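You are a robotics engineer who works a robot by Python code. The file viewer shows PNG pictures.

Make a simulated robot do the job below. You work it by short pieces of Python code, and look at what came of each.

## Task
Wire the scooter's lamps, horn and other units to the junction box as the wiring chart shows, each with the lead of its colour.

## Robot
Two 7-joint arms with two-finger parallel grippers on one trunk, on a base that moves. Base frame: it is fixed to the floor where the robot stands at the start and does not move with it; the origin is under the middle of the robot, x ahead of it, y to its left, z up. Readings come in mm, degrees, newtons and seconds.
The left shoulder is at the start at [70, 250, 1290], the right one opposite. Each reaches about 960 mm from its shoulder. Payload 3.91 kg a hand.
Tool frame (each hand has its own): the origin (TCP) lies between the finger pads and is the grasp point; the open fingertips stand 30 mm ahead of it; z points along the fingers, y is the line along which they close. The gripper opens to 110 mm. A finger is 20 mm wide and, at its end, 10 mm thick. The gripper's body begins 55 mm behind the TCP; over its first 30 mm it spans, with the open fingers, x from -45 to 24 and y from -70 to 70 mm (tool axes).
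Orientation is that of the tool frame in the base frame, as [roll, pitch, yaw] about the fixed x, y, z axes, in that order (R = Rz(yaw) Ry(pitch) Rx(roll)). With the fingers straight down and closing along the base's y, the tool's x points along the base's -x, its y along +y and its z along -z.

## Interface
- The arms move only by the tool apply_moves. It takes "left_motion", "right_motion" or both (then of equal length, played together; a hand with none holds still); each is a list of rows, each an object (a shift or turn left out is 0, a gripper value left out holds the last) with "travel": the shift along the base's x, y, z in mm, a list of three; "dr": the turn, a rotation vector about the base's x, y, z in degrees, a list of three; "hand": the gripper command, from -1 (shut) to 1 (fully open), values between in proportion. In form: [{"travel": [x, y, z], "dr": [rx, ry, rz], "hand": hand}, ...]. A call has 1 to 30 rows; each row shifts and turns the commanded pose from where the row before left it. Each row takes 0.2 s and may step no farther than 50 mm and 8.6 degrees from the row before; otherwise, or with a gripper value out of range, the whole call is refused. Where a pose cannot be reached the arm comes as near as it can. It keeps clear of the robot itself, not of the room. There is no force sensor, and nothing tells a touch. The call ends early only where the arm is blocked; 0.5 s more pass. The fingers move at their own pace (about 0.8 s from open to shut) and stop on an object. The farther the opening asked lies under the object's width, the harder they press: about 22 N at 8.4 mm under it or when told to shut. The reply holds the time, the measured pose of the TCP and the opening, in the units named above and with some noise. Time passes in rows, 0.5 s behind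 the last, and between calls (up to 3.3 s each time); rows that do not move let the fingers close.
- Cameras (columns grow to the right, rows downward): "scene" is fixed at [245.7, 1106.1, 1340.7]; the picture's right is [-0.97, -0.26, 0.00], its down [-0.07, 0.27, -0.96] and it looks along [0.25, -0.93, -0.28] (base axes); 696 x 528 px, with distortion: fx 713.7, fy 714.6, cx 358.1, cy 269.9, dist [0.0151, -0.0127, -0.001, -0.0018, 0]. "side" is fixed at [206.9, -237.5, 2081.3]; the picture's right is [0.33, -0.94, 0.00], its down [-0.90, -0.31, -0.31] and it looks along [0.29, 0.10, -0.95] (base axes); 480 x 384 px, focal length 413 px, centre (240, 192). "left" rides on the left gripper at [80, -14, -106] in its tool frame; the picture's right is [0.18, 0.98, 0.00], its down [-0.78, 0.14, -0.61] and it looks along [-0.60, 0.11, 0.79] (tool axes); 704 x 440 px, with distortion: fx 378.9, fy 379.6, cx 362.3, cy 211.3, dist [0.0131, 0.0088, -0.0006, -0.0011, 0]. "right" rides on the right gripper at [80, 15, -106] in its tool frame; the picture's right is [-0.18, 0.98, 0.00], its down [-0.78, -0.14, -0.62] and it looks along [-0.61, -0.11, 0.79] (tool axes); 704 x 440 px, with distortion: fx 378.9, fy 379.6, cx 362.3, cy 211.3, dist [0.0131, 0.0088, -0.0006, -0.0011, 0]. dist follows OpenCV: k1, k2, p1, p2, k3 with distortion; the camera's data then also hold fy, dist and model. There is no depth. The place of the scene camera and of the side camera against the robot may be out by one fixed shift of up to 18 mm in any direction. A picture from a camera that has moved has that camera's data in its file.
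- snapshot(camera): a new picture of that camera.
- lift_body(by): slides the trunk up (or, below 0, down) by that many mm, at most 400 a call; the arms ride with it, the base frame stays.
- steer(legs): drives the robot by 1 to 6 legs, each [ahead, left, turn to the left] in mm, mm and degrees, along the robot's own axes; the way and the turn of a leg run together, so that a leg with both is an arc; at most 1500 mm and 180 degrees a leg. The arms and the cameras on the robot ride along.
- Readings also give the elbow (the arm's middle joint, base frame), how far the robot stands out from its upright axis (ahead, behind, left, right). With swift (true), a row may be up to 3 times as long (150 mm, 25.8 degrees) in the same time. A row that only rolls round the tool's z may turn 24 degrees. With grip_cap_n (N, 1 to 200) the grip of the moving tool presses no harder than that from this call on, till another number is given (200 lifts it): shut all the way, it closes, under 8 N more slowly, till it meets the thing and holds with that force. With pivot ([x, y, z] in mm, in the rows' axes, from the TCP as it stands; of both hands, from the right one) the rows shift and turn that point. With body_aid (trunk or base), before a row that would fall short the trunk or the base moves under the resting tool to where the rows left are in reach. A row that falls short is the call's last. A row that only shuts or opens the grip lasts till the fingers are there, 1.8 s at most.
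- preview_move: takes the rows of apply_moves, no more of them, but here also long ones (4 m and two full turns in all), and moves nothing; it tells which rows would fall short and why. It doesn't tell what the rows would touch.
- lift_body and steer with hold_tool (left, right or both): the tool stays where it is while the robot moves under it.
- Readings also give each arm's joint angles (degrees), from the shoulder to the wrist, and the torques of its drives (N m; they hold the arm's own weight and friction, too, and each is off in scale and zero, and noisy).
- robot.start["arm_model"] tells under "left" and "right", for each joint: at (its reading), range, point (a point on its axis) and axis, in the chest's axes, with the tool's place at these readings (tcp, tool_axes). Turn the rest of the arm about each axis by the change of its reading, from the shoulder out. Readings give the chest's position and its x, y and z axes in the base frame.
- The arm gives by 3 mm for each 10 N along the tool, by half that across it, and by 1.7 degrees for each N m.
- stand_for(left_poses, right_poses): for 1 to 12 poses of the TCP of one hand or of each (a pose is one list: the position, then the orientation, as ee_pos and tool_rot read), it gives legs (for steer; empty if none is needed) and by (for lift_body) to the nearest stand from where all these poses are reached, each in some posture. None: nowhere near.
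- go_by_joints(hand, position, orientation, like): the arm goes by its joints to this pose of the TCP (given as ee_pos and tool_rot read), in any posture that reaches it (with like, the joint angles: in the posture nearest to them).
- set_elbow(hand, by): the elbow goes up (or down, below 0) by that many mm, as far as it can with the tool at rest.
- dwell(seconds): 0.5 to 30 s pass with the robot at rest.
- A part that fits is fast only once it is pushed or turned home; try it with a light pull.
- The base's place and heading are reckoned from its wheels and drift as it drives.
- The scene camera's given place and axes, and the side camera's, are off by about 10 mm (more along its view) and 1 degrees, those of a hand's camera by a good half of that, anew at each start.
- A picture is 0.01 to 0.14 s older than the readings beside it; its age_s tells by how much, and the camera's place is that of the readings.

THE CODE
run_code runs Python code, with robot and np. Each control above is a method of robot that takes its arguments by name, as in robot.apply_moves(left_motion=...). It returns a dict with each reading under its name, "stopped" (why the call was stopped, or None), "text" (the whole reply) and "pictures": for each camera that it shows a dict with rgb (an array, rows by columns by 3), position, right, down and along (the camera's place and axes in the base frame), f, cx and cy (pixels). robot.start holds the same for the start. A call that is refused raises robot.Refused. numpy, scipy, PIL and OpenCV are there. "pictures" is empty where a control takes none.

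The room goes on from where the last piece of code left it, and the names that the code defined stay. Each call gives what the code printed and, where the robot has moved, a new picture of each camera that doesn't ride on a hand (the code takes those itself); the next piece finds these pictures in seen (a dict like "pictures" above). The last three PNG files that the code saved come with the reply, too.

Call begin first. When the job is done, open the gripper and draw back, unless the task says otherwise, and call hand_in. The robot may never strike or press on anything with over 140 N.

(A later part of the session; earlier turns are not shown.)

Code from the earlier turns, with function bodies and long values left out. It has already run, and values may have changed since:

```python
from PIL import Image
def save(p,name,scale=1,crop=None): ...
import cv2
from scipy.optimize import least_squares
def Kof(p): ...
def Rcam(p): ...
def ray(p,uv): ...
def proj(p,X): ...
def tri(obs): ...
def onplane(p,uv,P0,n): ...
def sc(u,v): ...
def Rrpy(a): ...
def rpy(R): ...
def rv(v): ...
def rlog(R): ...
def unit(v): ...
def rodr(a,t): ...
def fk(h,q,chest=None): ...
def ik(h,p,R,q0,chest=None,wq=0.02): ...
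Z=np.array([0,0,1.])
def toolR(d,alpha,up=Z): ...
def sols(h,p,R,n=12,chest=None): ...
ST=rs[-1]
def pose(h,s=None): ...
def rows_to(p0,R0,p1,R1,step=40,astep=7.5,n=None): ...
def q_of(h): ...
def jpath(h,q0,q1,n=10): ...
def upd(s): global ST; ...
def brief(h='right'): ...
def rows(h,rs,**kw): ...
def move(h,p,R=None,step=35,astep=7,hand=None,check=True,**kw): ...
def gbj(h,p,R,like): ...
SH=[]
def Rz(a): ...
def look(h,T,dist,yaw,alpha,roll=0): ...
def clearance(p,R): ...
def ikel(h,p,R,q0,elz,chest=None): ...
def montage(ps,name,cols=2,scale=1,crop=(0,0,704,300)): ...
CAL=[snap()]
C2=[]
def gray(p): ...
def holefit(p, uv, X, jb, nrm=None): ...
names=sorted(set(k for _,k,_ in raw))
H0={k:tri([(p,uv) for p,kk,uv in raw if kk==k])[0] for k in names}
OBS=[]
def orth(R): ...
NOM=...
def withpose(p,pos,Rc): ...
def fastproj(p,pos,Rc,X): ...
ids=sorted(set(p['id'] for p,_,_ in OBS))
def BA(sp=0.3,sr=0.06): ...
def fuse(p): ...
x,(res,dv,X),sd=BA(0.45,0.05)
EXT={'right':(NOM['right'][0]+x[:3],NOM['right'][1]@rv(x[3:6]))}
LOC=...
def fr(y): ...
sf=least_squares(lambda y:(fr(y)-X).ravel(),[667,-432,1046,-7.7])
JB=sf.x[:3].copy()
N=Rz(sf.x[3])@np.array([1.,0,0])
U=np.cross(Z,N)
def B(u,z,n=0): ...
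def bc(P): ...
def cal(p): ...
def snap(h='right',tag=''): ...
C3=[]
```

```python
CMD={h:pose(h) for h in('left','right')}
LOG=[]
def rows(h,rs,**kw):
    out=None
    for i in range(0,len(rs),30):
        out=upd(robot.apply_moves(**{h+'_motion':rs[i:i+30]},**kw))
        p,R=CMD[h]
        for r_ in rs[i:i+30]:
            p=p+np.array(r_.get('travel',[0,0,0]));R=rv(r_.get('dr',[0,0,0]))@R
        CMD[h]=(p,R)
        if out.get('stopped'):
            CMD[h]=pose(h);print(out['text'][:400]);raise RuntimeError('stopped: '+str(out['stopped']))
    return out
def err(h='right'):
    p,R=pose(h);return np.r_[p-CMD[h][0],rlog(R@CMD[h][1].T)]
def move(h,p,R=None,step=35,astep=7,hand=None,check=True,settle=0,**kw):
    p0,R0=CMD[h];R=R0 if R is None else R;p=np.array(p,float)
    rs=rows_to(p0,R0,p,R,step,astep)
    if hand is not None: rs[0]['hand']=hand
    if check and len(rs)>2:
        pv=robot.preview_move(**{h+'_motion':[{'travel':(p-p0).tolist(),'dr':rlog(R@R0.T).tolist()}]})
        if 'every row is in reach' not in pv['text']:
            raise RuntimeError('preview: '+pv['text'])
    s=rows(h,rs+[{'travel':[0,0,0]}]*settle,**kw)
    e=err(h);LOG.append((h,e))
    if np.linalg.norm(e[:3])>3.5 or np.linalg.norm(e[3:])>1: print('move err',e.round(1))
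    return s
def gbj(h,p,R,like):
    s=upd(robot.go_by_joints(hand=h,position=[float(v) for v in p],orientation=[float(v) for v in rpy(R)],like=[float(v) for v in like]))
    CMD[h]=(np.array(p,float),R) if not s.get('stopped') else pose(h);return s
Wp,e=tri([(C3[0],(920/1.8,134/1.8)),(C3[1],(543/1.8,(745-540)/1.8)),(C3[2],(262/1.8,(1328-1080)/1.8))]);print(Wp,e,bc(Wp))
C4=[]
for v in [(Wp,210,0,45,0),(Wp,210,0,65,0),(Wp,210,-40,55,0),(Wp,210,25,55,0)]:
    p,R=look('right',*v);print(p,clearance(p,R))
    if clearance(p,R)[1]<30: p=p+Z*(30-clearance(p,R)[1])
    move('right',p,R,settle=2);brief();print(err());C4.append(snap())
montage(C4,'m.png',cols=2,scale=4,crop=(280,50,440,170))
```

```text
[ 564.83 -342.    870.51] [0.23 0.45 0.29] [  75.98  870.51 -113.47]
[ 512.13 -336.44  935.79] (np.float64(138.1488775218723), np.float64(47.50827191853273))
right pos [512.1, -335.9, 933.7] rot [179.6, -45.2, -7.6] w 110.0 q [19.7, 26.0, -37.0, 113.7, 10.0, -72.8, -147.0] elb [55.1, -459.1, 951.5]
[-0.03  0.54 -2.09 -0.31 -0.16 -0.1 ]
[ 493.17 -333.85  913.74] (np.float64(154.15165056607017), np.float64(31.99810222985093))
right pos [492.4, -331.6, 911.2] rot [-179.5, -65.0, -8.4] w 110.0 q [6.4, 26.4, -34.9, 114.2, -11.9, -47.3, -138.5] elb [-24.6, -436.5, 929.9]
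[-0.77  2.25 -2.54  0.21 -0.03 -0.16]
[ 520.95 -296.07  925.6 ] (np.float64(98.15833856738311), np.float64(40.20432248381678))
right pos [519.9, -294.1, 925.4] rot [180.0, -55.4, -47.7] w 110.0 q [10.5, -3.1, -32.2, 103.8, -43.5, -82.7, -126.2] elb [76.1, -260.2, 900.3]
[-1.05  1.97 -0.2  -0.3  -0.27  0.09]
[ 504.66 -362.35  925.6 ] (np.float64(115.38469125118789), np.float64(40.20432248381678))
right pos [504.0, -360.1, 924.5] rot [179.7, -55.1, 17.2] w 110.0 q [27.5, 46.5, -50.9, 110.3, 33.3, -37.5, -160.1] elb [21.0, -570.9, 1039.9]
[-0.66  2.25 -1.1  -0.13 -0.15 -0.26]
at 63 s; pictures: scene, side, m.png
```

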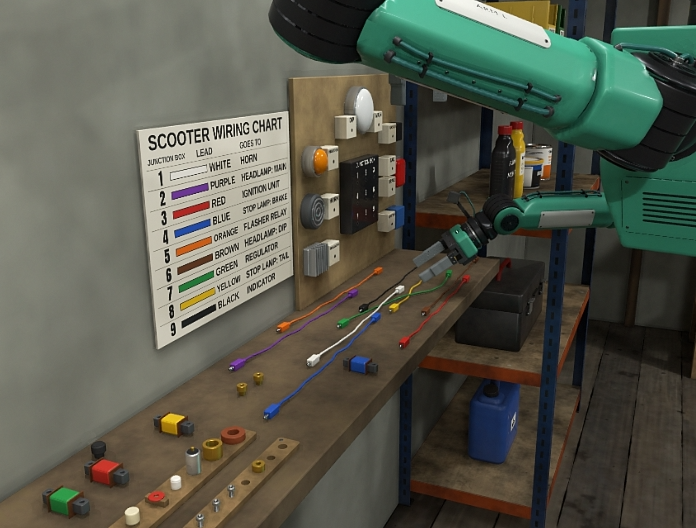

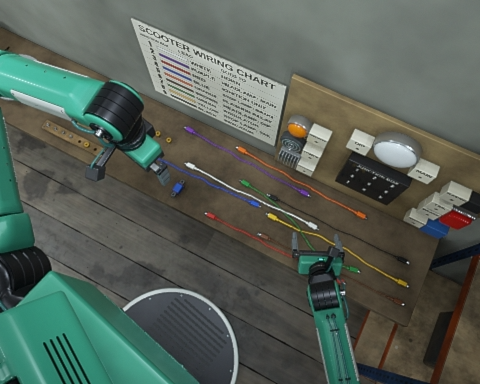

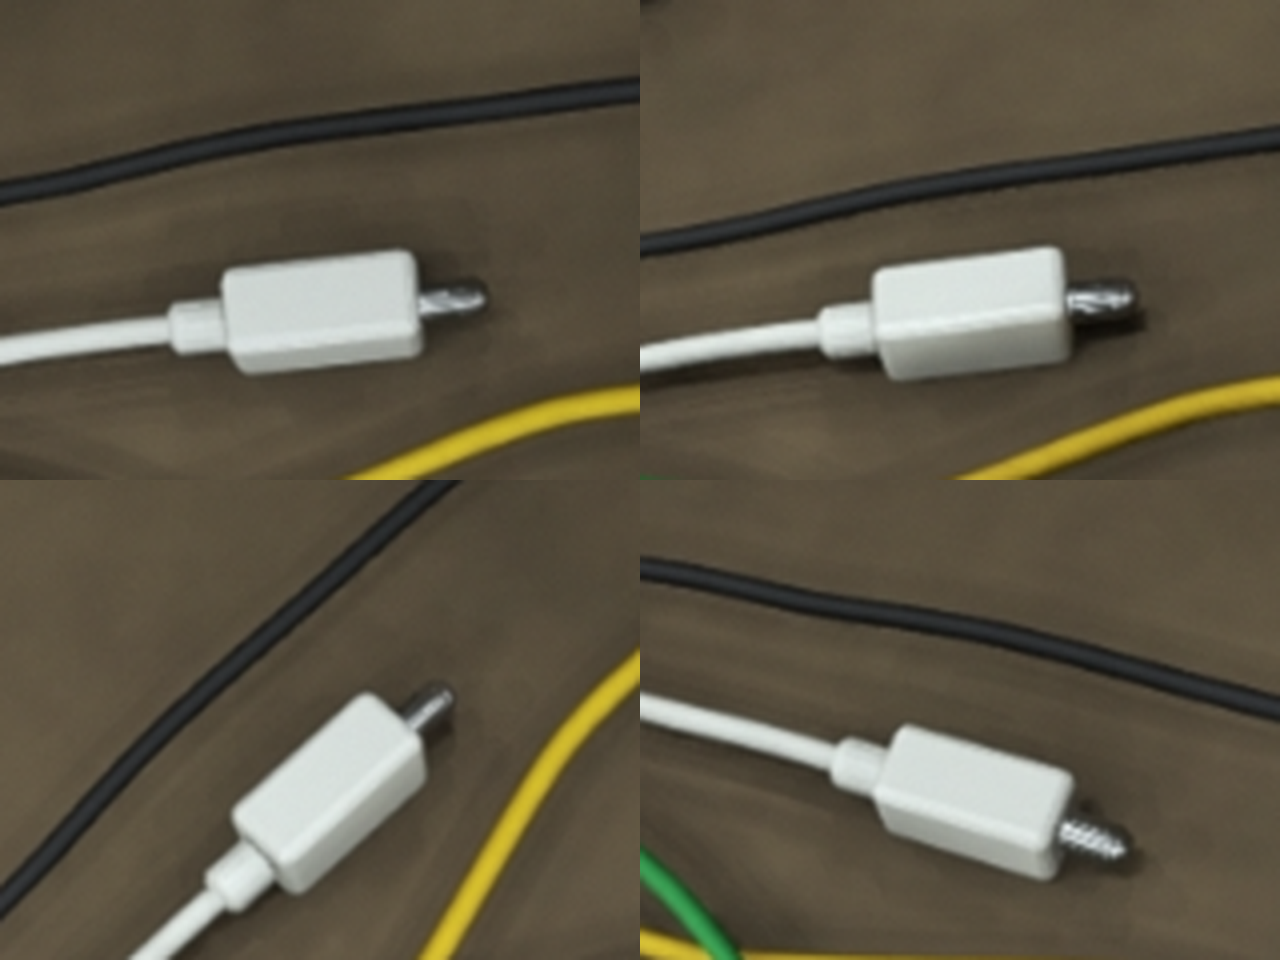

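```python
from scipy.ndimage import map_coordinates, gaussian_filter
from scipy.spatial import ConvexHull
def P2(p,X): return fastproj(p,np.array(p['position']),Rcam(p),X)
ang=np.linspace(0,2*np.pi,24,endpoint=False)
def boxhull(p,c,R,dim,r=1.5):
    cs=np.array([[a,b,d] for a in(-1,1) for b in(-1,1) for d in(-1,1)])*(np.array(dim)/2-r)@R.T+c
    v=unit(c-p['position']);e1=unit(np.cross(v,p['down']));e2=np.cross(v,e1)
    ring=r*(np.outer(np.cos(ang),e1)+np.outer(np.sin(ang),e2))
    uv=P2(p,(cs[:,None]+ring[None]).reshape(-1,3));return uv[ConvexHull(uv).vertices]
def sample_poly(poly,ds=1.5):
    e=np.roll(poly,-1,0)-poly;l=np.linalg.norm(e,axis=1);s=np.r_[0,np.cumsum(l)];t=np.arange(0,s[-1],ds)
    i=np.searchsorted(s,t,side='right')-1;pt=poly[i]+e[i]*((t-s[i])/l[i])[:,None];n=np.c_[e[i,1],-e[i,0]]/l[i][:,None]
    return pt,n
def sdist(poly,pts):
    e=np.roll(poly,-1,0)-poly;l=np.linalg.norm(e,axis=1);k=l>1e-6;n=np.c_[e[k,1],-e[k,0]]/l[k][:,None]
    return (pts@n.T-(poly[k]*n).sum(1)).max(1)
def samp(im,pts): return np.stack([map_coordinates(im[...,k],[pts[...,1],pts[...,0]],order=1,mode='nearest') for k in range(3)],-1)
def edges(p,poly,rng_=3,excl=(),mask=None,thr=6):
    im=p.setdefault('sm',gaussian_filter(np.asarray(p['rgb']).astype(float),(0.5,0.5,0)))
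    pt,n=sample_poly(poly);t=np.arange(-rng_-0.5,rng_+0.51,0.25)
    pr=samp(im,pt[:,None]+n[:,None]*t[None,:,None]);g=np.linalg.norm(pr[:,4:]-pr[:,:-4],axis=2);tt=t[2:-2]
    gw=g*np.exp(-0.5*(tt/(rng_*0.9))**2)
    j=gw.argmax(1);out=[]
    for i in range(len(pt)):
        if j[i]==0 or j[i]==len(tt)-1 or g[i,j[i]]<thr: continue
        lo,hi=max(0,j[i]-3),min(len(tt),j[i]+4);w=np.maximum(g[i,lo:hi]-0.6*g[i,j[i]],0);q=pt[i]+n[i]*(w@tt[lo:hi])/w.sum()
        if any(sdist(ex,q[None])[0]<1.5 for ex in excl): continue
        if mask is not None and mask[int(np.clip(round(q[1]),0,439)),int(np.clip(round(q[0]),0,703))]: continue
        out.append(q)
    return np.array(out).reshape(-1,2)
def cylhull(p,c,R,x0,x1,r):
    ring=np.c_[np.zeros(24),np.cos(ang),np.sin(ang)]*r
    uv=P2(p,np.r_[ring+[x0,0,0],ring+[x1,0,0]]@R.T+c);return uv[ConvexHull(uv).vertices]
def overlay(p,polys,crop,scale=6,pts=None):
    im=np.array(Image.fromarray(np.asarray(p['rgb'])).crop(crop).resize(((crop[2]-crop[0])*scale,(crop[3]-crop[1])*scale),Image.BICUBIC))
    T=lambda q:(((np.array(q)-crop[:2]+0.5)*scale-0.5)*16).astype(np.int32)
    for i,q in enumerate(polys): cv2.polylines(im,[T(q)],True,(255,0,255) if i==0 else (0,255,255),1,cv2.LINE_AA,4)
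    if pts is not None:
        for q in pts: cv2.circle(im,tuple(int(v) for v in T(q)),16,(255,0,0),-1,cv2.LINE_AA,4)
    return im
# joint fit, free per-view shift
y=np.r_[Wp-[0,0,6],np.degrees(np.arctan2(-U[1],-U[0])),26,13,13,1.5,np.zeros(12)]
for it in range(6):
    E=[]
    for i,p in enumerate(C4):
        c=y[:3]+y[8+3*i:11+3*i];R=Rz(y[3])
        E.append(edges(p,boxhull(p,c,R,y[4:7],y[7]),5 if it<3 else 2.5,[cylhull(p,c,R,13,23,3),cylhull(p,c,R,-22,-13,4)],thr=25))
    f=lambda y:np.r_[np.concatenate([sdist(boxhull(p,y[:3]+y[8+3*i:11+3*i],Rz(y[3]),y[4:7],y[7]),E[i]) for i,p in enumerate(C4)])/0.3,y[8:]/0.4]
    s=least_squares(f,y,loss='soft_l1');y=s.x
print(y,np.std(s.fun))
ims=[]
for i,p in enumerate(C4):
    c=y[:3]+y[8+3*i:11+3*i];R=Rz(y[3]);ims.append(overlay(p,[boxhull(p,c,R,y[4:7],y[7]),cylhull(p,c,R,y[4]/2,y[4]/2+10,2.5),cylhull(p,c,R,-y[4]/2-7,-y[4]/2,3.5)],(295,70,415,160),6,E[i]))
montage(ims,'m.png',crop=None)
# bench plane by features
```

```text
[ 565.64 -341.59  864.87 -101.41   26.01   12.04   12.05    2.17    0.09   -0.04    0.11    0.17    0.15   -0.4    -0.03   -0.07    0.32   -0.25   -0.03
   -0.07] 0.5809961150488352
at 63 s; pictures: m.png
```

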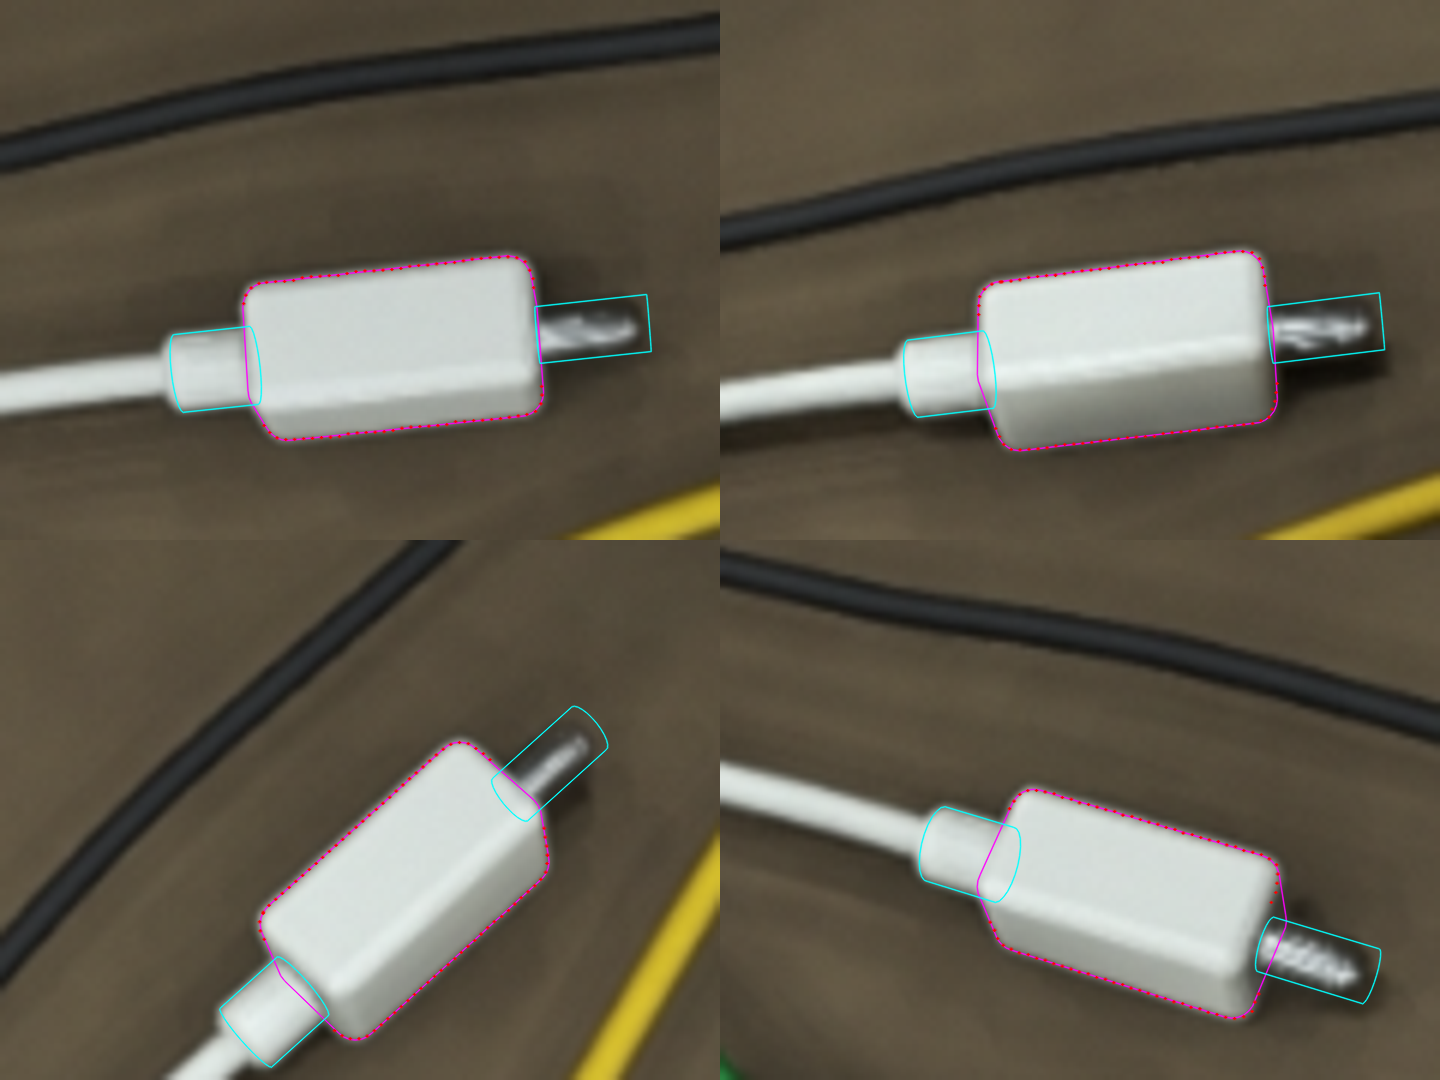

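```python
ZB=858.9;DIM=np.array([26,12,12.]);RB=2.1
def hv(w): return float(np.clip(w/55-1,-1,1))
def grip(h,w,n=1,**kw):
    return rows(h,[{'travel':[0,0,0],'hand':hv(w)}]+[{'travel':[0,0,0]}]*(n-1),**kw)
move('right',B(60,1000,-200),toolR(N,55))
def fingerpolys(p,w=None,t=10,z0=-20,hw=10):
    w=p['w'] if w is None else w;out=[]
    for s in(-1,1):
        X=np.array([[x,s*(w/2+y),z] for x in(-hw,hw) for y in(0,t) for z in(z0,30)])@p['tR'].T+p['tp'];uv=P2(p,X);out.append(uv[ConvexHull(uv).vertices])
    return out
def padpolys(p,w=None):
    w=p['w'] if w is None else w
    return [P2(p,np.array([[x,s*w/2,z] for x,z in[(-10,0),(-10,30),(10,30),(10,0)]])@p['tR'].T+p['tp']) for s in(-1,1)]
F=[];ims=[]
for w in(110,60,30,12):
    grip('right',w);p=snap();F.append(p);print(p['w'],err())
save(overlay(F[0],padpolys(F[0]),(150,90,610,290),3),'a.png')
montage([overlay(F[i],padpolys(F[i]),(250,100,490,240),5) for i in(1,2,3)],'m.png',cols=1,crop=None)
```

```text
110.0 [ 1.17  1.91 -1.   -0.14  0.22 -0.06]
60.1 [ 1.27  2.31 -0.6  -0.21  0.13 -0.14]
29.9 [ 0.97  1.61 -2.1   0.02 -0.3  -0.03]
12.0 [ 0.37  3.51 -0.6   0.03 -0.21 -0.03]
at 67 s; pictures: scene, side, a.png
```

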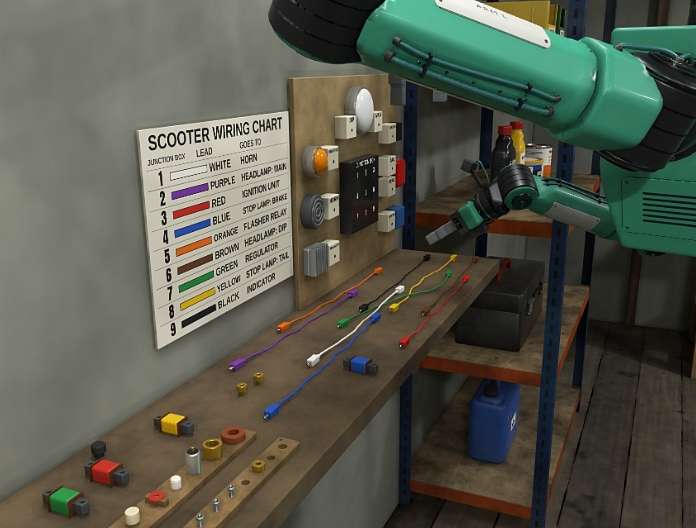

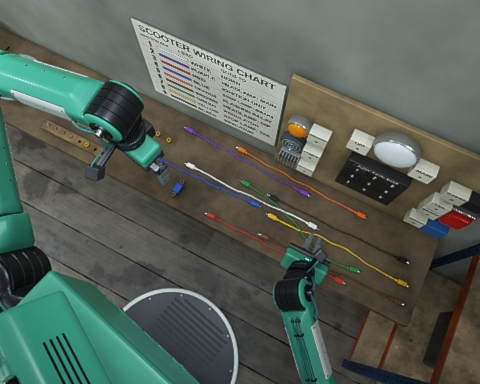

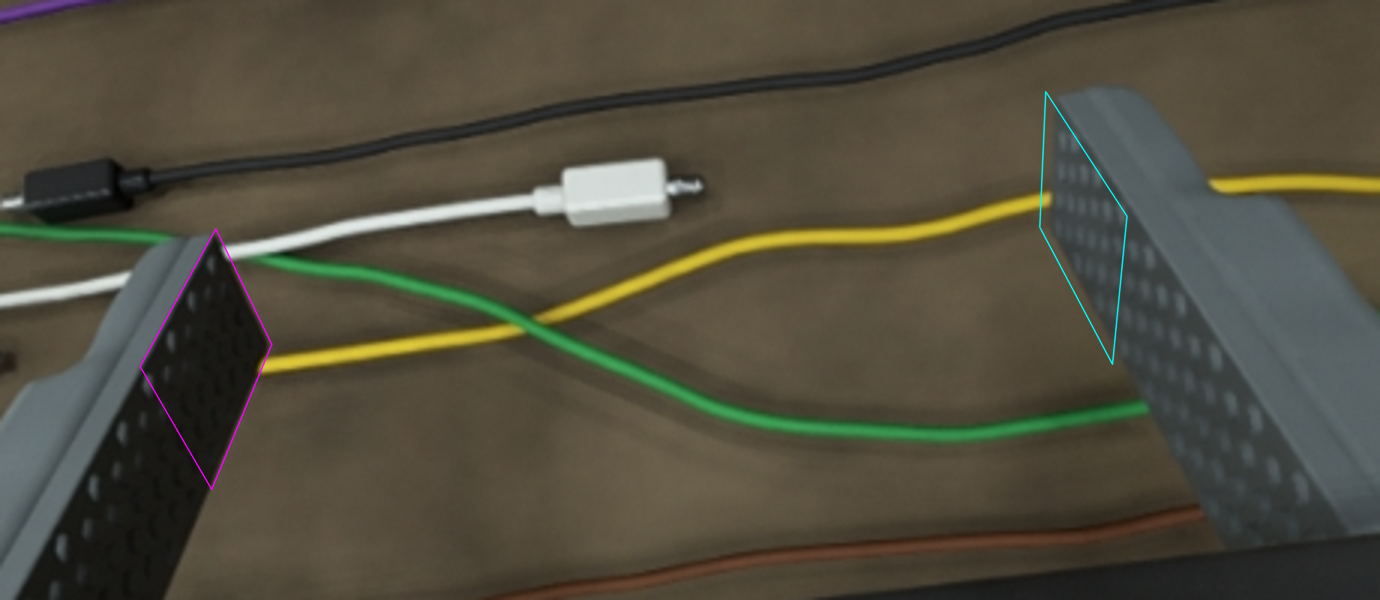

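View /workdir/runs/start0/m.png

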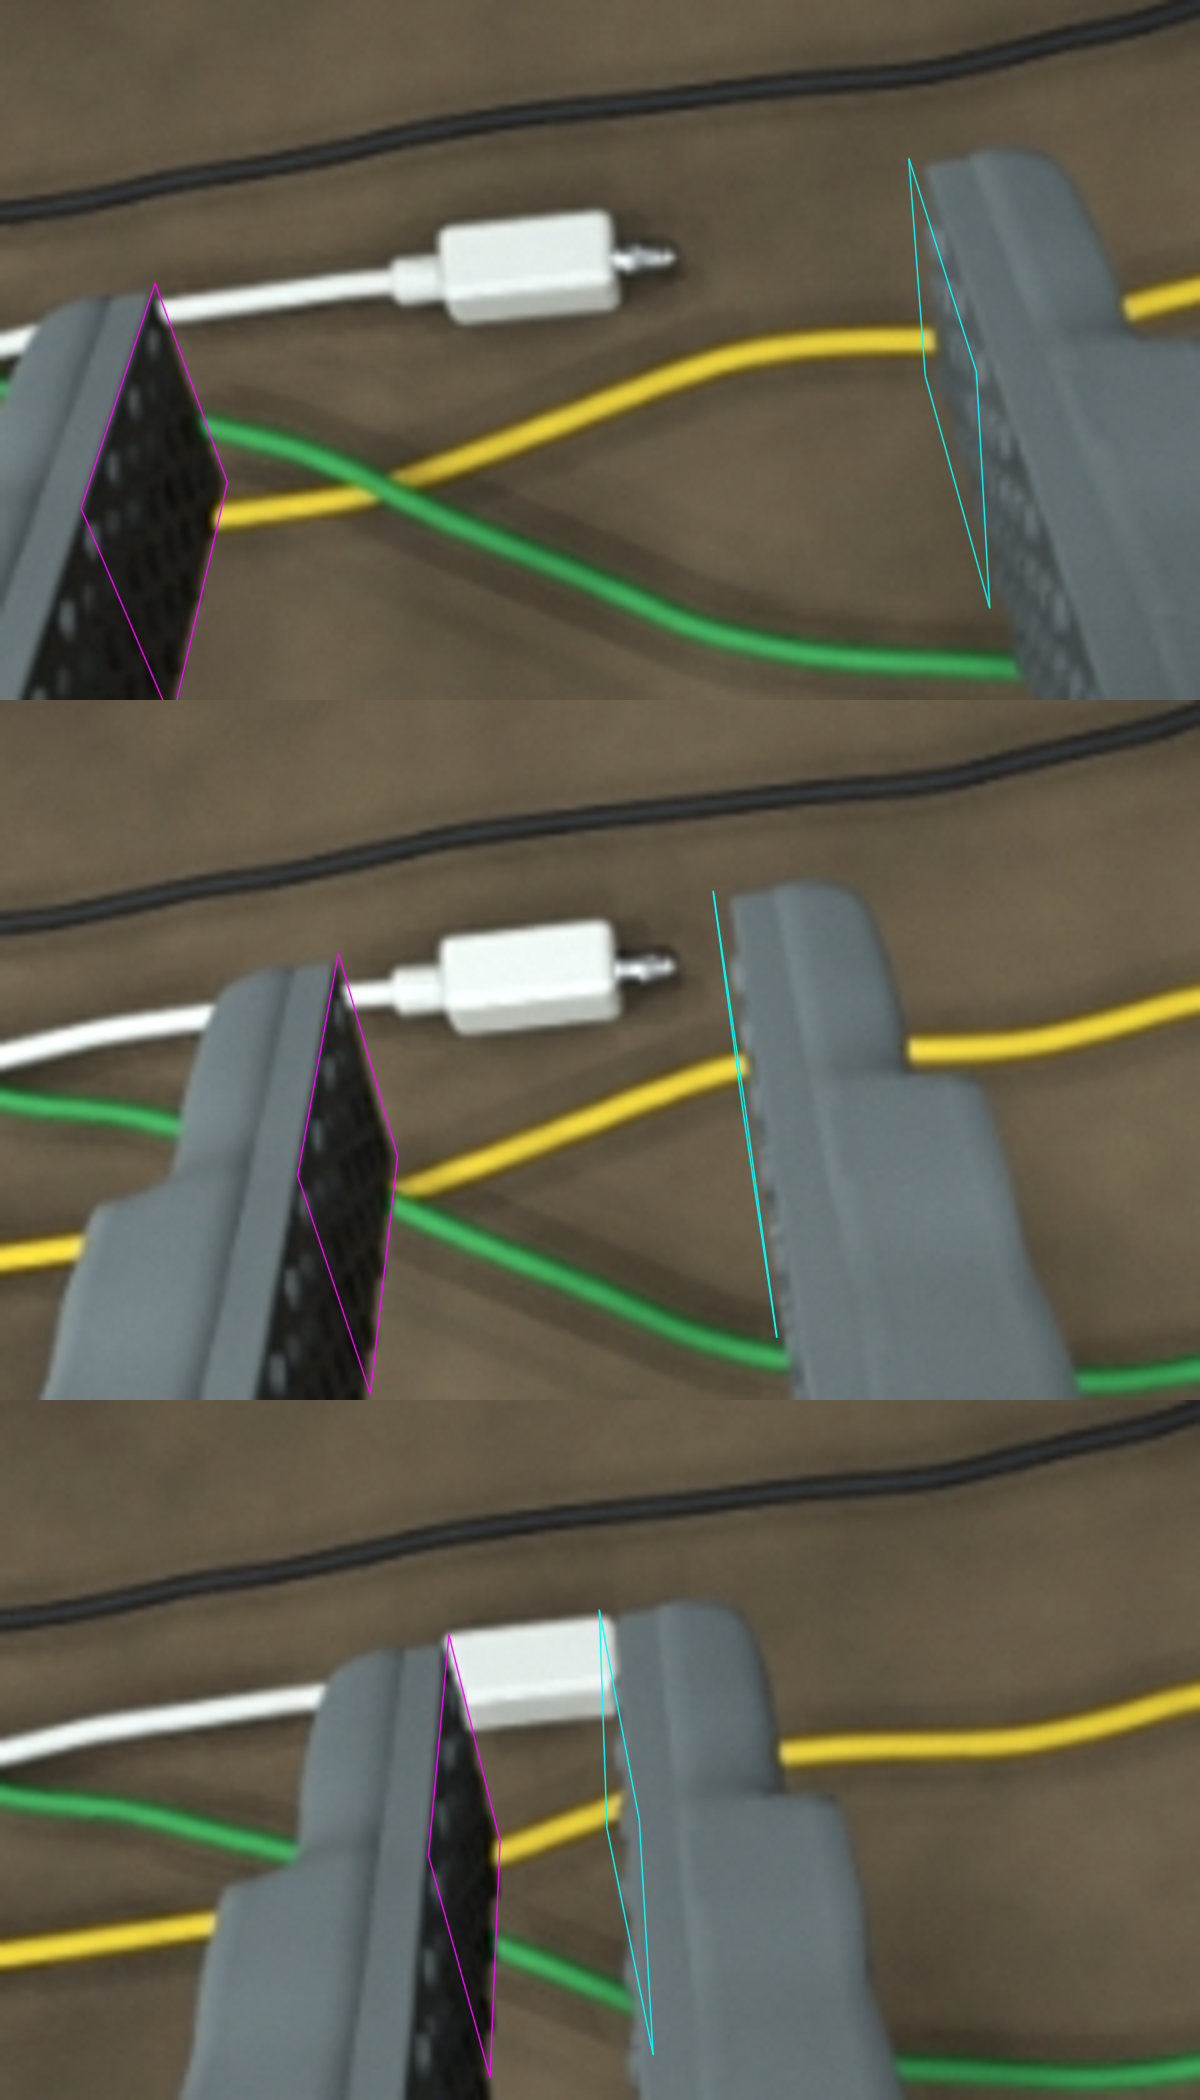

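```python
def validmask(p):
    m=np.ones((440,704),np.uint8)
    if p['cam'] not in('left','right'): return np.ones(np.asarray(p['rgb']).shape[:2],np.uint8)
    w=p['w']
    def hull(X):
        uv=P2(p,np.array(X,float)@p['tR'].T+p['tp']);cv2.fillPoly(m,[uv[ConvexHull(uv).vertices].astype(np.int32)],0)
    for s in(-1,1):
        hull([[x,0.6+s*(w/2+y),z] for x in(-11,11) for y in(-1,11) for z in(0,31)])
        hull([[x,0.6+s*(w/2+y),z] for x in(-12,13) for y in(-1,19) for z in(-50,7)])
    poly=np.array([[0,335],[120,310],[620,248],[704,250],[704,440],[0,440]])
    if p['cam']=='left': poly=np.array([[0,210],[100,215],[600,285],[704,320],[704,440],[0,440]])
    cv2.fillPoly(m,[poly],0);return m
def ortho(ps,u0=760,u1=-300,n0=70,n1=-290,res=0.75,z=None,name='o.png',grid=50,marks=()):
    z=ZB+6 if z is None else z
    us=np.arange(u0,u1,-res);ns=np.arange(n0,n1,-res);uu,nn=np.meshgrid(us,ns)
    X=B(0,z,0)+uu.reshape(-1,1)*U+nn.reshape(-1,1)*N
    out=np.zeros((X.shape[0],3));best=np.zeros(X.shape[0])
    for p in ps:
        Xc=(X-p['position'])@Rcam(p);ok=(Xc[:,2]>20)&(np.abs(Xc[:,0])<1.2*Xc[:,2])&(np.abs(Xc[:,1])<0.8*Xc[:,2])
        p.setdefault('dist',np.zeros(5));p.setdefault('fy',p['f'])
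        uv=P2(p,X);H,W=np.asarray(p['rgb']).shape[:2];ok&=(uv[:,0]>0)&(uv[:,0]<W-1)&(uv[:,1]>0)&(uv[:,1]<H-1)
        m=validmask(p);idx=np.where(ok)[0];idx=idx[m[uv[idx,1].astype(int),uv[idx,0].astype(int)]>0]
        d=np.linalg.norm(Xc[idx],axis=1);sc_=p['f']/d*(p['position'][2]-z)/d;k=sc_>best[idx];idx=idx[k];best[idx]=sc_[k]
        out[idx]=samp(np.asarray(p['rgb']).astype(float),uv[idx])
    im=np.ascontiguousarray(np.clip(255*(out/255)**0.85,0,255).reshape(len(ns),len(us),3).astype(np.uint8))
    for u in range(int(np.ceil(u1/grid))*grid,int(u0)+1,grid):
        x=int((u0-u)/res);cv2.line(im,(x,0),(x,8),(255,255,255),1);cv2.putText(im,str(u),(x-12,20),0,0.4,(255,255,255),1,cv2.LINE_AA)
        for n in range(int(np.ceil(n1/grid))*grid,int(n0)+1,grid): cv2.drawMarker(im,(x,int((n0-n)/res)),(200,200,200),cv2.MARKER_CROSS,5,1)
    for n in range(int(np.ceil(n1/grid))*grid,int(n0)+1,grid):
        yv=int((n0-n)/res);cv2.putText(im,str(n),(2,yv+4),0,0.4,(255,255,255),1,cv2.LINE_AA)
    Image.fromarray(im).save(name);return im
grip('right',110)
sd_=snap('side')
im=ortho(C3+[CAL[0],C2[-1],CAL[3],sd_])
```

```text
at 68 s; pictures: scene, side, o.png
```

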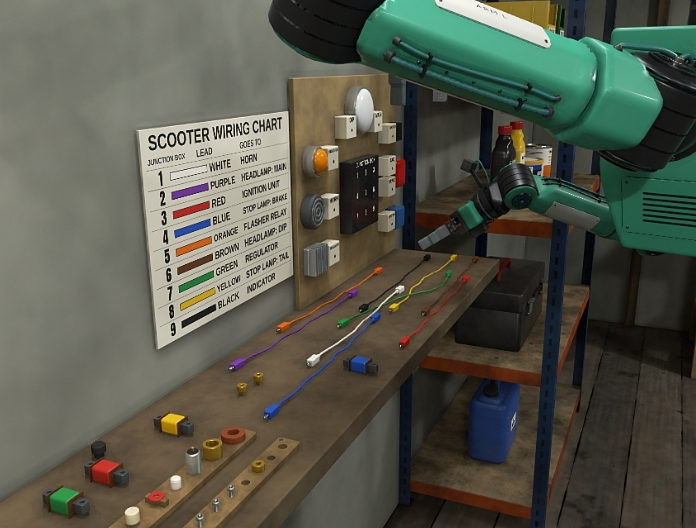

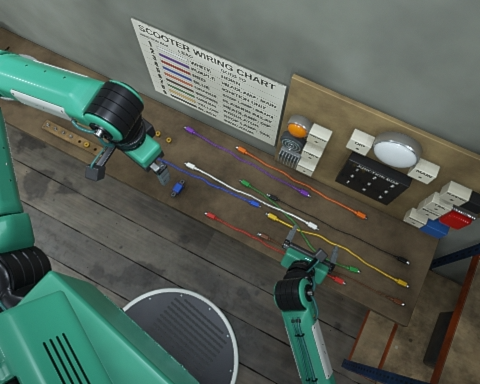

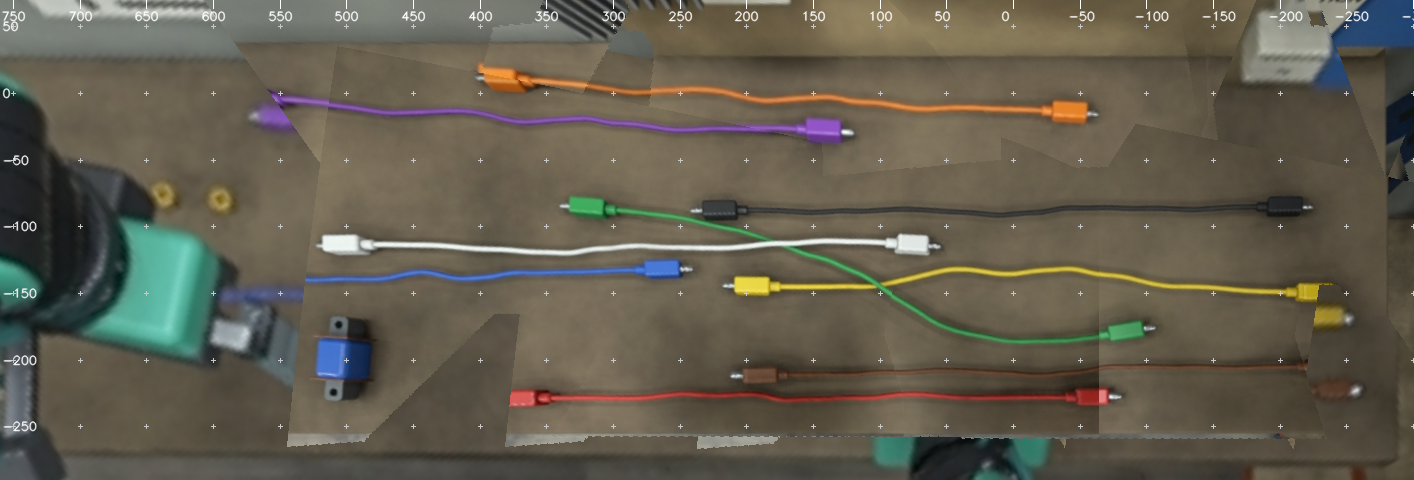

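```python
AL=55
def flip(q):
    q=q.copy();q[4]=(q[4]+360)%360-180;q[5]=-q[5];q[6]=(q[6]+360)%360-180;return q
def free_ik(p,R,elz,chest):
    def f(q):
        a,b,P,_=fk('right',q,chest);return np.r_[a-p,5*rlog(b@R.T),0.02*(P[3][2]-elz)]
    best=None
    for q0 in([35,45,-40,110,20,-60,-130],[35,45,-40,100,-70,60,-70]):
        s=least_squares(f,np.array(q0,float),max_nfev=60)
        if best is None or s.cost<best.cost: best=s
    q=(best.x+180)%360-180
    return q if q[5]>0 else flip(q)
tests={'insReg':(B(170,970,-40),N),'ins7':(B(48,1015,-40),N),'insIgn':(B(-170,970,-40),N),'insDip':(B(77,1225,-40),N),'insFl':(B(-170,1190,-40),N),
'pL320':(B(300,885,-85),U),'pL190':(B(170,885,-210),U),'pL500':(B(480,885,-113),U),'pR76':(B(96,885,-113),-U),'pR263':(B(283,885,-132),-U),'pR-85':(B(-65,885,-178),-U),'pR-225':(B(-205,885,-149),-U)}
for dz in(0,120):
    ch=(np.array(ST['chest position'])+[0,0,dz],np.array(ST['chest axes']).T);print('trunk',dz)
    for k,(p,d) in tests.items():
        o=[]
        for ez in(960,1040,1120,1200):
            q=free_ik(p,toolR(d,AL),ez+dz,ch);e=fk('right',q,ch)[2][3];o.append('%4d %4d %4d (%4d,%4d)'%(q[4],q[5],q[6],e[0],e[1]))
        print('%7s'%k,' | '.join(o))
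```

```text
trunk 0
 insReg  178   64   33 ( 174,-376) | -173   63   57 ( 210,-470) | -167   60   74 ( 244,-506) | -163   57   90 ( 277,-511)
   ins7 -169   66   16 ( 151,-407) | -162   60   40 ( 155,-516) | -159   55   58 ( 172,-565) | -157   50   74 ( 195,-583)
 insIgn -150   58  -17 ( 132,-426) | -139   43    9 (  82,-552) | -138   33   28 (  83,-604) | -143   24   51 ( 103,-627)
 insDip -179   94    0 ( 279,-300) | -168   92   14 ( 265,-388) | -151   84   36 ( 241,-510) | -142   75   49 ( 226,-560)
  insFl -158   87  -17 ( 236,-429) | -150   83   -8 ( 203,-477) | -132   66   12 ( 126,-589) | -123   54   23 (  97,-629)
  pL320 -125   88  -82 ( 232,-265) |  -80   62  -75 ( 257,-405) |  -48   47  -84 ( 294,-441) |   -9   40 -103 ( 333,-427)
  pL190  -95   79  -72 (  97,-451) |  -76   59  -73 ( 123,-535) |  -56   45  -81 ( 163,-570) |  -28   34  -99 ( 212,-571)
  pL500 -127   73  -73 ( 240,-189) |  -88   52  -66 ( 291,-298) |  -51   36  -74 ( 337,-326) |    0   29  -99 ( 369,-301)
   pR76  124  106   93 ( 223,-221) | -177  119  121 ( 276,-361) | -143  114  138 ( 319,-389) | -115  102  148 ( 355,-369)
  pR263  130  114  111 ( 259,-131) |  105  106  107 ( 243, -85) |   52   86  111 ( 248, -11) |    8   78  125 ( 289, -16)
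  pR-85  154  114   97 ( 146,-412) | -174  117  119 ( 181,-497) | -150  112  136 ( 223,-527) | -130  103  148 ( 270,-520)
 pR-225  145   95   83 ( 147,-411) |  178  102  105 ( 149,-520) | -158   99  121 ( 178,-561) | -137   91  134 ( 222,-564)
trunk 120
 insReg  173   49   48 ( 160,-395) |  179   50   73 ( 215,-465) | -176   50   94 ( 267,-480) | -172   48  115 ( 318,-455)
   ins7 -172   48   28 ( 120,-436) | -171   46   55 ( 148,-521) | -171   43   77 ( 187,-555) | -173   41   99 ( 234,-554)
 insIgn -142   39  -17 ( 101,-448) | -140   24   15 (  89,-550) | -155   15   54 ( 116,-593) |  164   14  118 ( 169,-599)
 insDip -179   80    0 ( 212,-290) | -161   74   34 ( 195,-485) | -154   68   50 ( 198,-547) | -150   61   63 ( 206,-575)
  insFl -157   74  -22 ( 191,-398) | -140   59    5 ( 108,-542) | -133   47   20 (  85,-604) | -130   37   34 (  84,-633)
  pL320 -122   76 -100 ( 252,-266) |  -61   57  -99 ( 279,-352) |   10   49 -119 ( 333,-345) |   70   59 -134 ( 358,-269)
  pL190  -89   68  -88 ( 104,-446) |  -59   49  -94 ( 155,-517) |  -22   37 -113 ( 221,-529) |   33   40 -148 ( 306,-474)
  pL500 -119   60  -95 ( 270,-181) |  -73   50  -94 ( 292,-222) |   50   46 -120 ( 338,-190) |   76   51 -123 ( 335,-164)
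   pR76  127   94  111 ( 239,-219) |   63   72  108 ( 261,-117) |    5   62  124 ( 316,-117) |  -31   65  136 ( 346,-160)
  pR263  122   93  131 ( 292,-116) |   89   91  130 ( 292,-116) |   86   91  130 ( 292,-116) |  101   92  130 ( 293,-116)
  pR-85  161  102  112 ( 153,-405) | -163  102  133 ( 209,-471) | -135   93  148 ( 272,-473) | -102   74  159 ( 345,-398)
 pR-225  146   83   98 ( 157,-399) | -172   88  119 ( 183,-496) | -140   81  135 ( 240,-511) |  -84   53  148 ( 346,-397)
at 68 s; pictures: none, as the robot has not moved
```

```python
def bpose(h='right'):
    print(h,'cmd(u,z,n)',bc(CMD[h][0]).round(1),'err',err(h).round(1),'w',ST[h+'_gripper_width'],'q',q_of(h).round(0),'elb',bc(ST[h+'_elbow']).round(0))
move('right',B(100,1000,-170),toolR(N,68),hand=hv(24))
pL,RL=B(430,1130,-190),toolR(Rz(-80)@N,70)
p0,R0_=CMD['left']
print(bc(p0))
move('left',B(470,1250,-230),toolR(Rz(-80)@N,20),hand=1);bpose('left')
move('left',pL,RL,settle=2);bpose('left')
a=snap('left');save(a,'a.png',2)
```

```text
move err [-0.1  3.6 -1.4 -0.3 -0.1 -0.1]
[ 462.63 1319.6  -281.93]
left cmd(u,z,n) [ 470. 1250. -230.] err [-0.5  1.  -0.3  0.  -0.3  0.1] w 109.8 q [115.  66. -94. 127. -69.  79.  -6.] elb [ 879. 1368. -359.]
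left cmd(u,z,n) [ 430. 1130. -190.] err [ 0.1 -0.8 -0.6 -0.1  0.2  0.4] w 109.8 q [ 75.  76. -90. 126. -46.  19. -60.] elb [ 917. 1262. -406.]
at 75 s; pictures: scene, side, a.png
```

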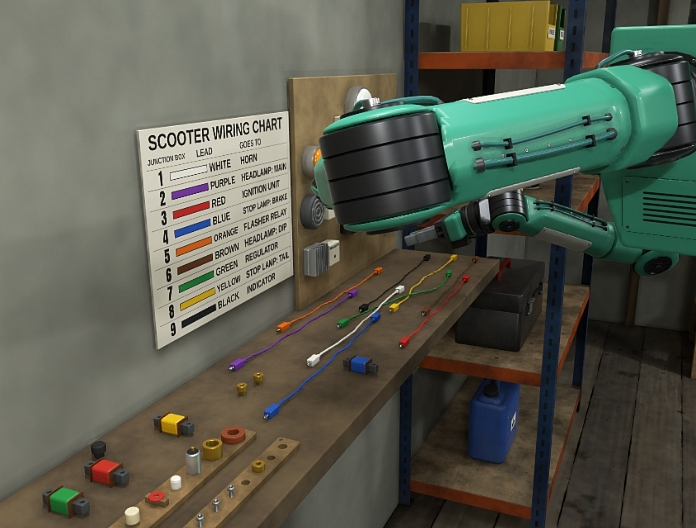

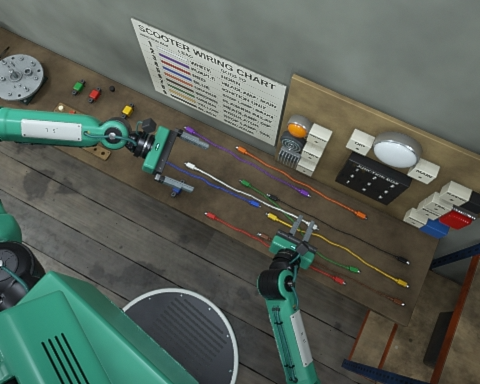

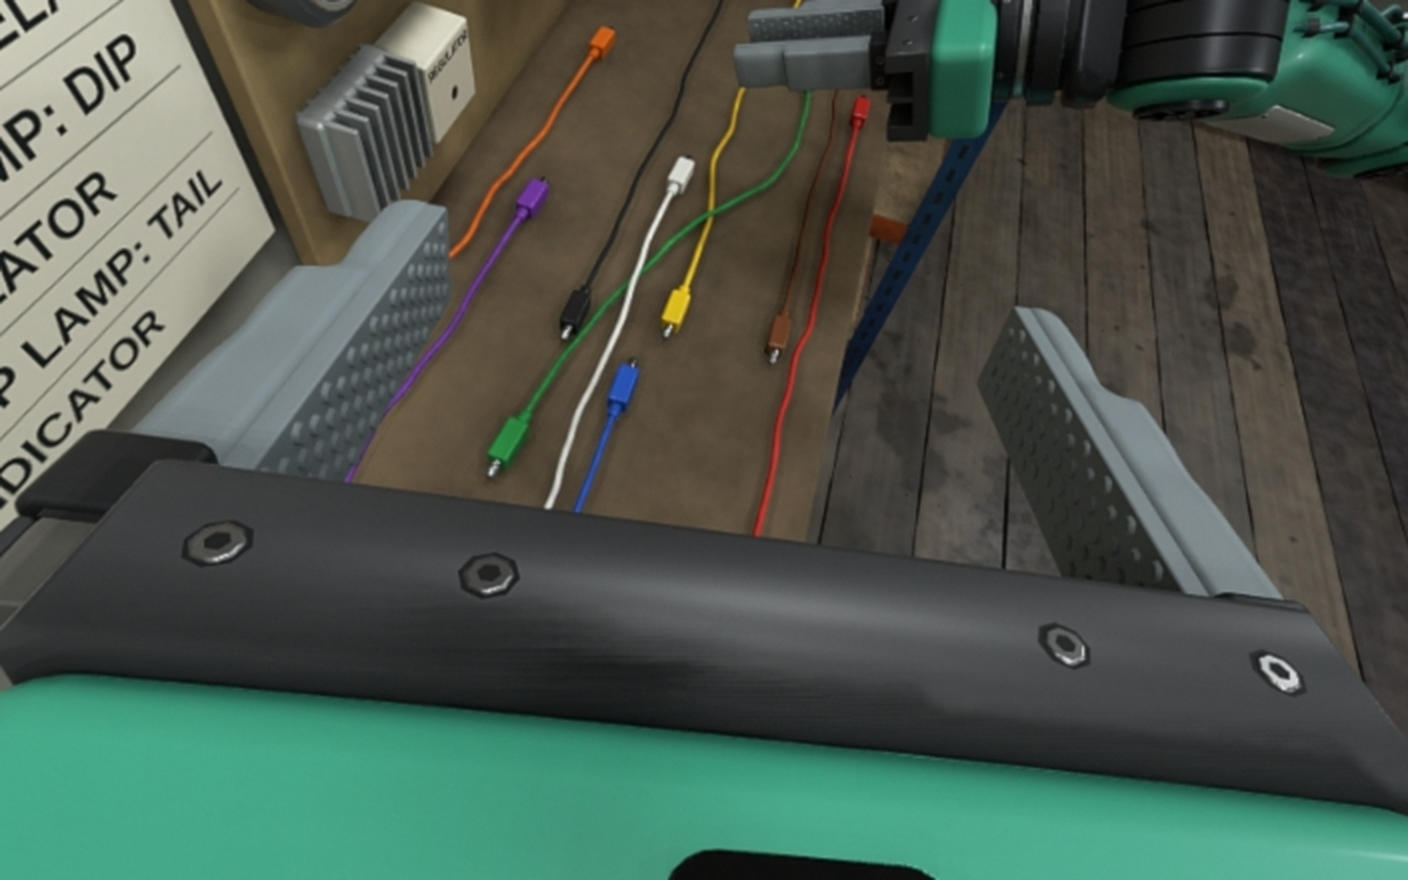

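```python
def sideR(yaw=-92,pitch=5):
    z=rv(np.cross(Z,Rz(yaw)@N)*pitch)@(Rz(yaw)@N);x=unit(np.cross(z,Z));return np.array([x,np.cross(z,x),z]).T
print(sideR())
move('left',B(400,1080,-120),sideR(),settle=2);bpose('left')
a=snap('left')
def upright(p,crop=(0,0,704,300),scale=2):
    im=Image.fromarray(np.asarray(p['rgb'])).crop(crop);im=im.resize((int(im.width*scale),int(im.height*scale)),Image.LANCZOS)
    if p['right'][2]<-0.7: im=im.rotate(-90,expand=True)
    elif p['right'][2]>0.7: im=im.rotate(90,expand=True)
    return np.array(im)
save(upright(a),'a.png')
```

```text
[[-0.99  0.01 -0.17]
 [ 0.17  0.09 -0.98]
 [ 0.   -1.   -0.09]]
left cmd(u,z,n) [ 400. 1080. -120.] err [ 0.8 -0.4  1.4 -0.1  0.1  0.2] w 109.8 q [  33.   53.  -42.  102.  -40.   47. -171.] elb [ 841. 1085. -390.]
at 79 s; pictures: scene, side, a.png
```

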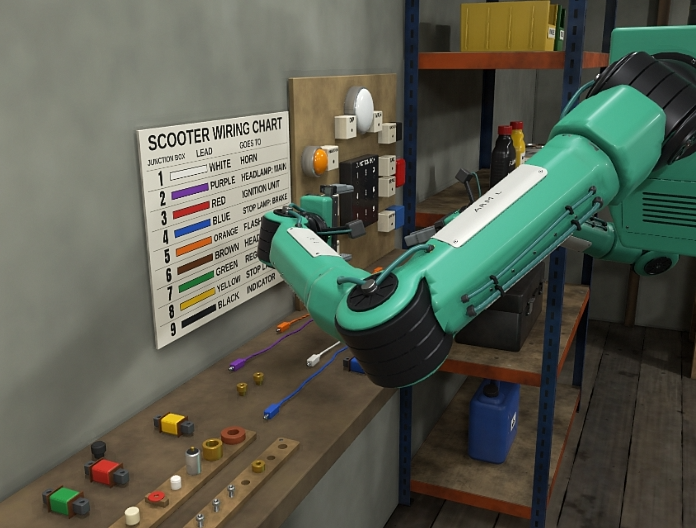

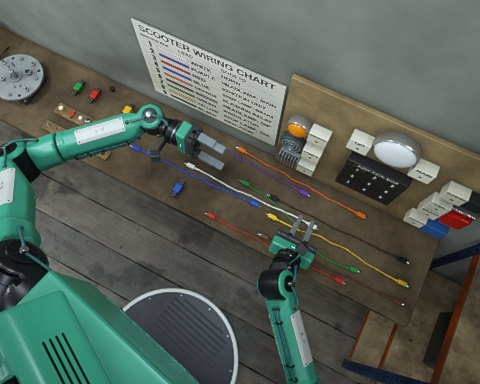

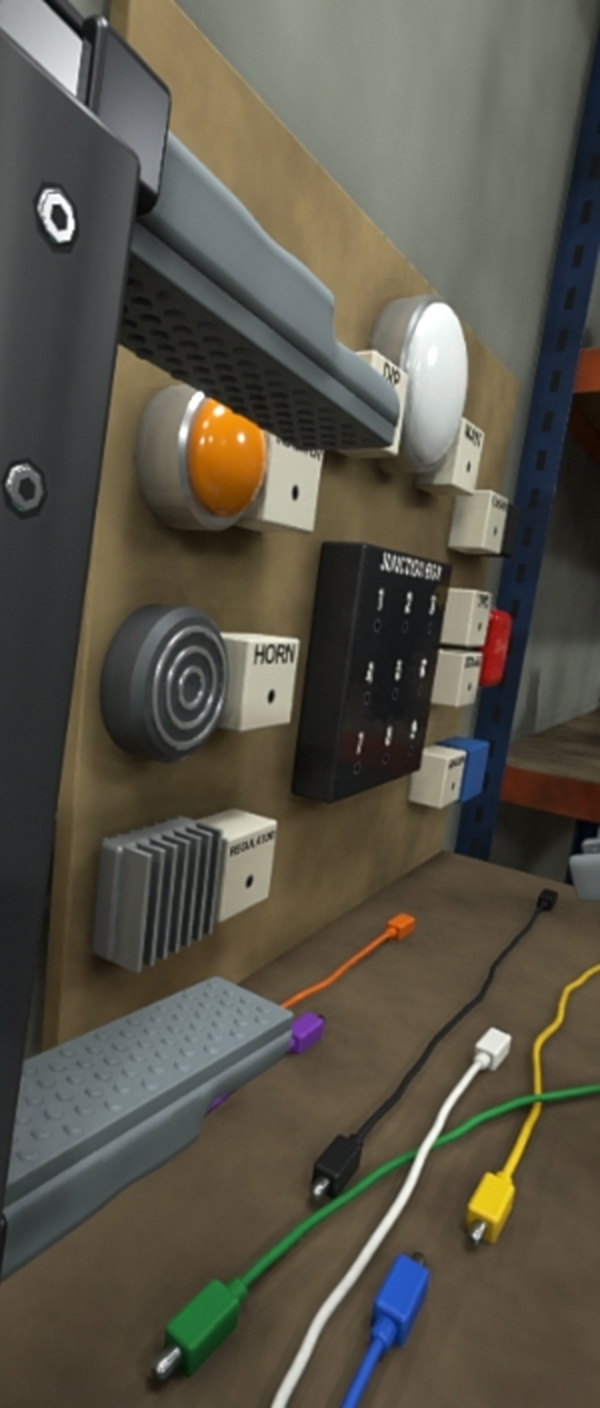

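```python
s=upd(robot.set_elbow(hand='left',by=60));bpose('left')
CL=[a]
move('left',B(330,1060,-190),sideR(-72,5),settle=2);bpose('left');CL.append(snap('left'))
move('left',B(330,1040,-215),sideR(-112,5),settle=2);bpose('left');CL.append(snap('left'))
p=CL[-1];tp,tR=pose('right')
def boxpoly(p,tp,tR,xs,ys,zs):
    uv=P2(p,np.array([[x,y,z] for x in xs for y in ys for z in zs],float)@tR.T+tp);return uv[ConvexHull(uv).vertices]
im=overlay(p,[boxpoly(p,tp,tR,(-45,24),(-70,70),(-85,-55)),boxpoly(p,tp,tR,(-10,10),(-22,22),(-55,30)),boxpoly(p,tp,tR,(60,100),(-5,35),(-126,-86))],(150,0,650,260),3)
save(np.rot90(im,-1),'a.png');save(upright(CL[1]),'b.png')
```

```text
left cmd(u,z,n) [ 400. 1080. -120.] err [ 0.8 -0.5  1.3 -0.1  0.2  0.2] w 109.8 q [  34.   54.  -44.  102.  -38.   46. -172.] elb [ 847. 1093. -387.]
left cmd(u,z,n) [ 330. 1060. -190.] err [ 0.2 -0.7 -0.4 -0.1  0.4  0.3] w 109.8 q [  43.   58.  -71.  122.  -63.   -2. -148.] elb [ 859. 1125. -371.]
left cmd(u,z,n) [ 330. 1040. -215.] err [ 0.8 -0.9  0.8  0.   0.1  0.1] w 109.8 q [  28.   41.  -40.  103.  -51.   62. -168.] elb [ 783. 1023. -390.]
at 83 s; pictures: scene, side, a.png, b.png
```

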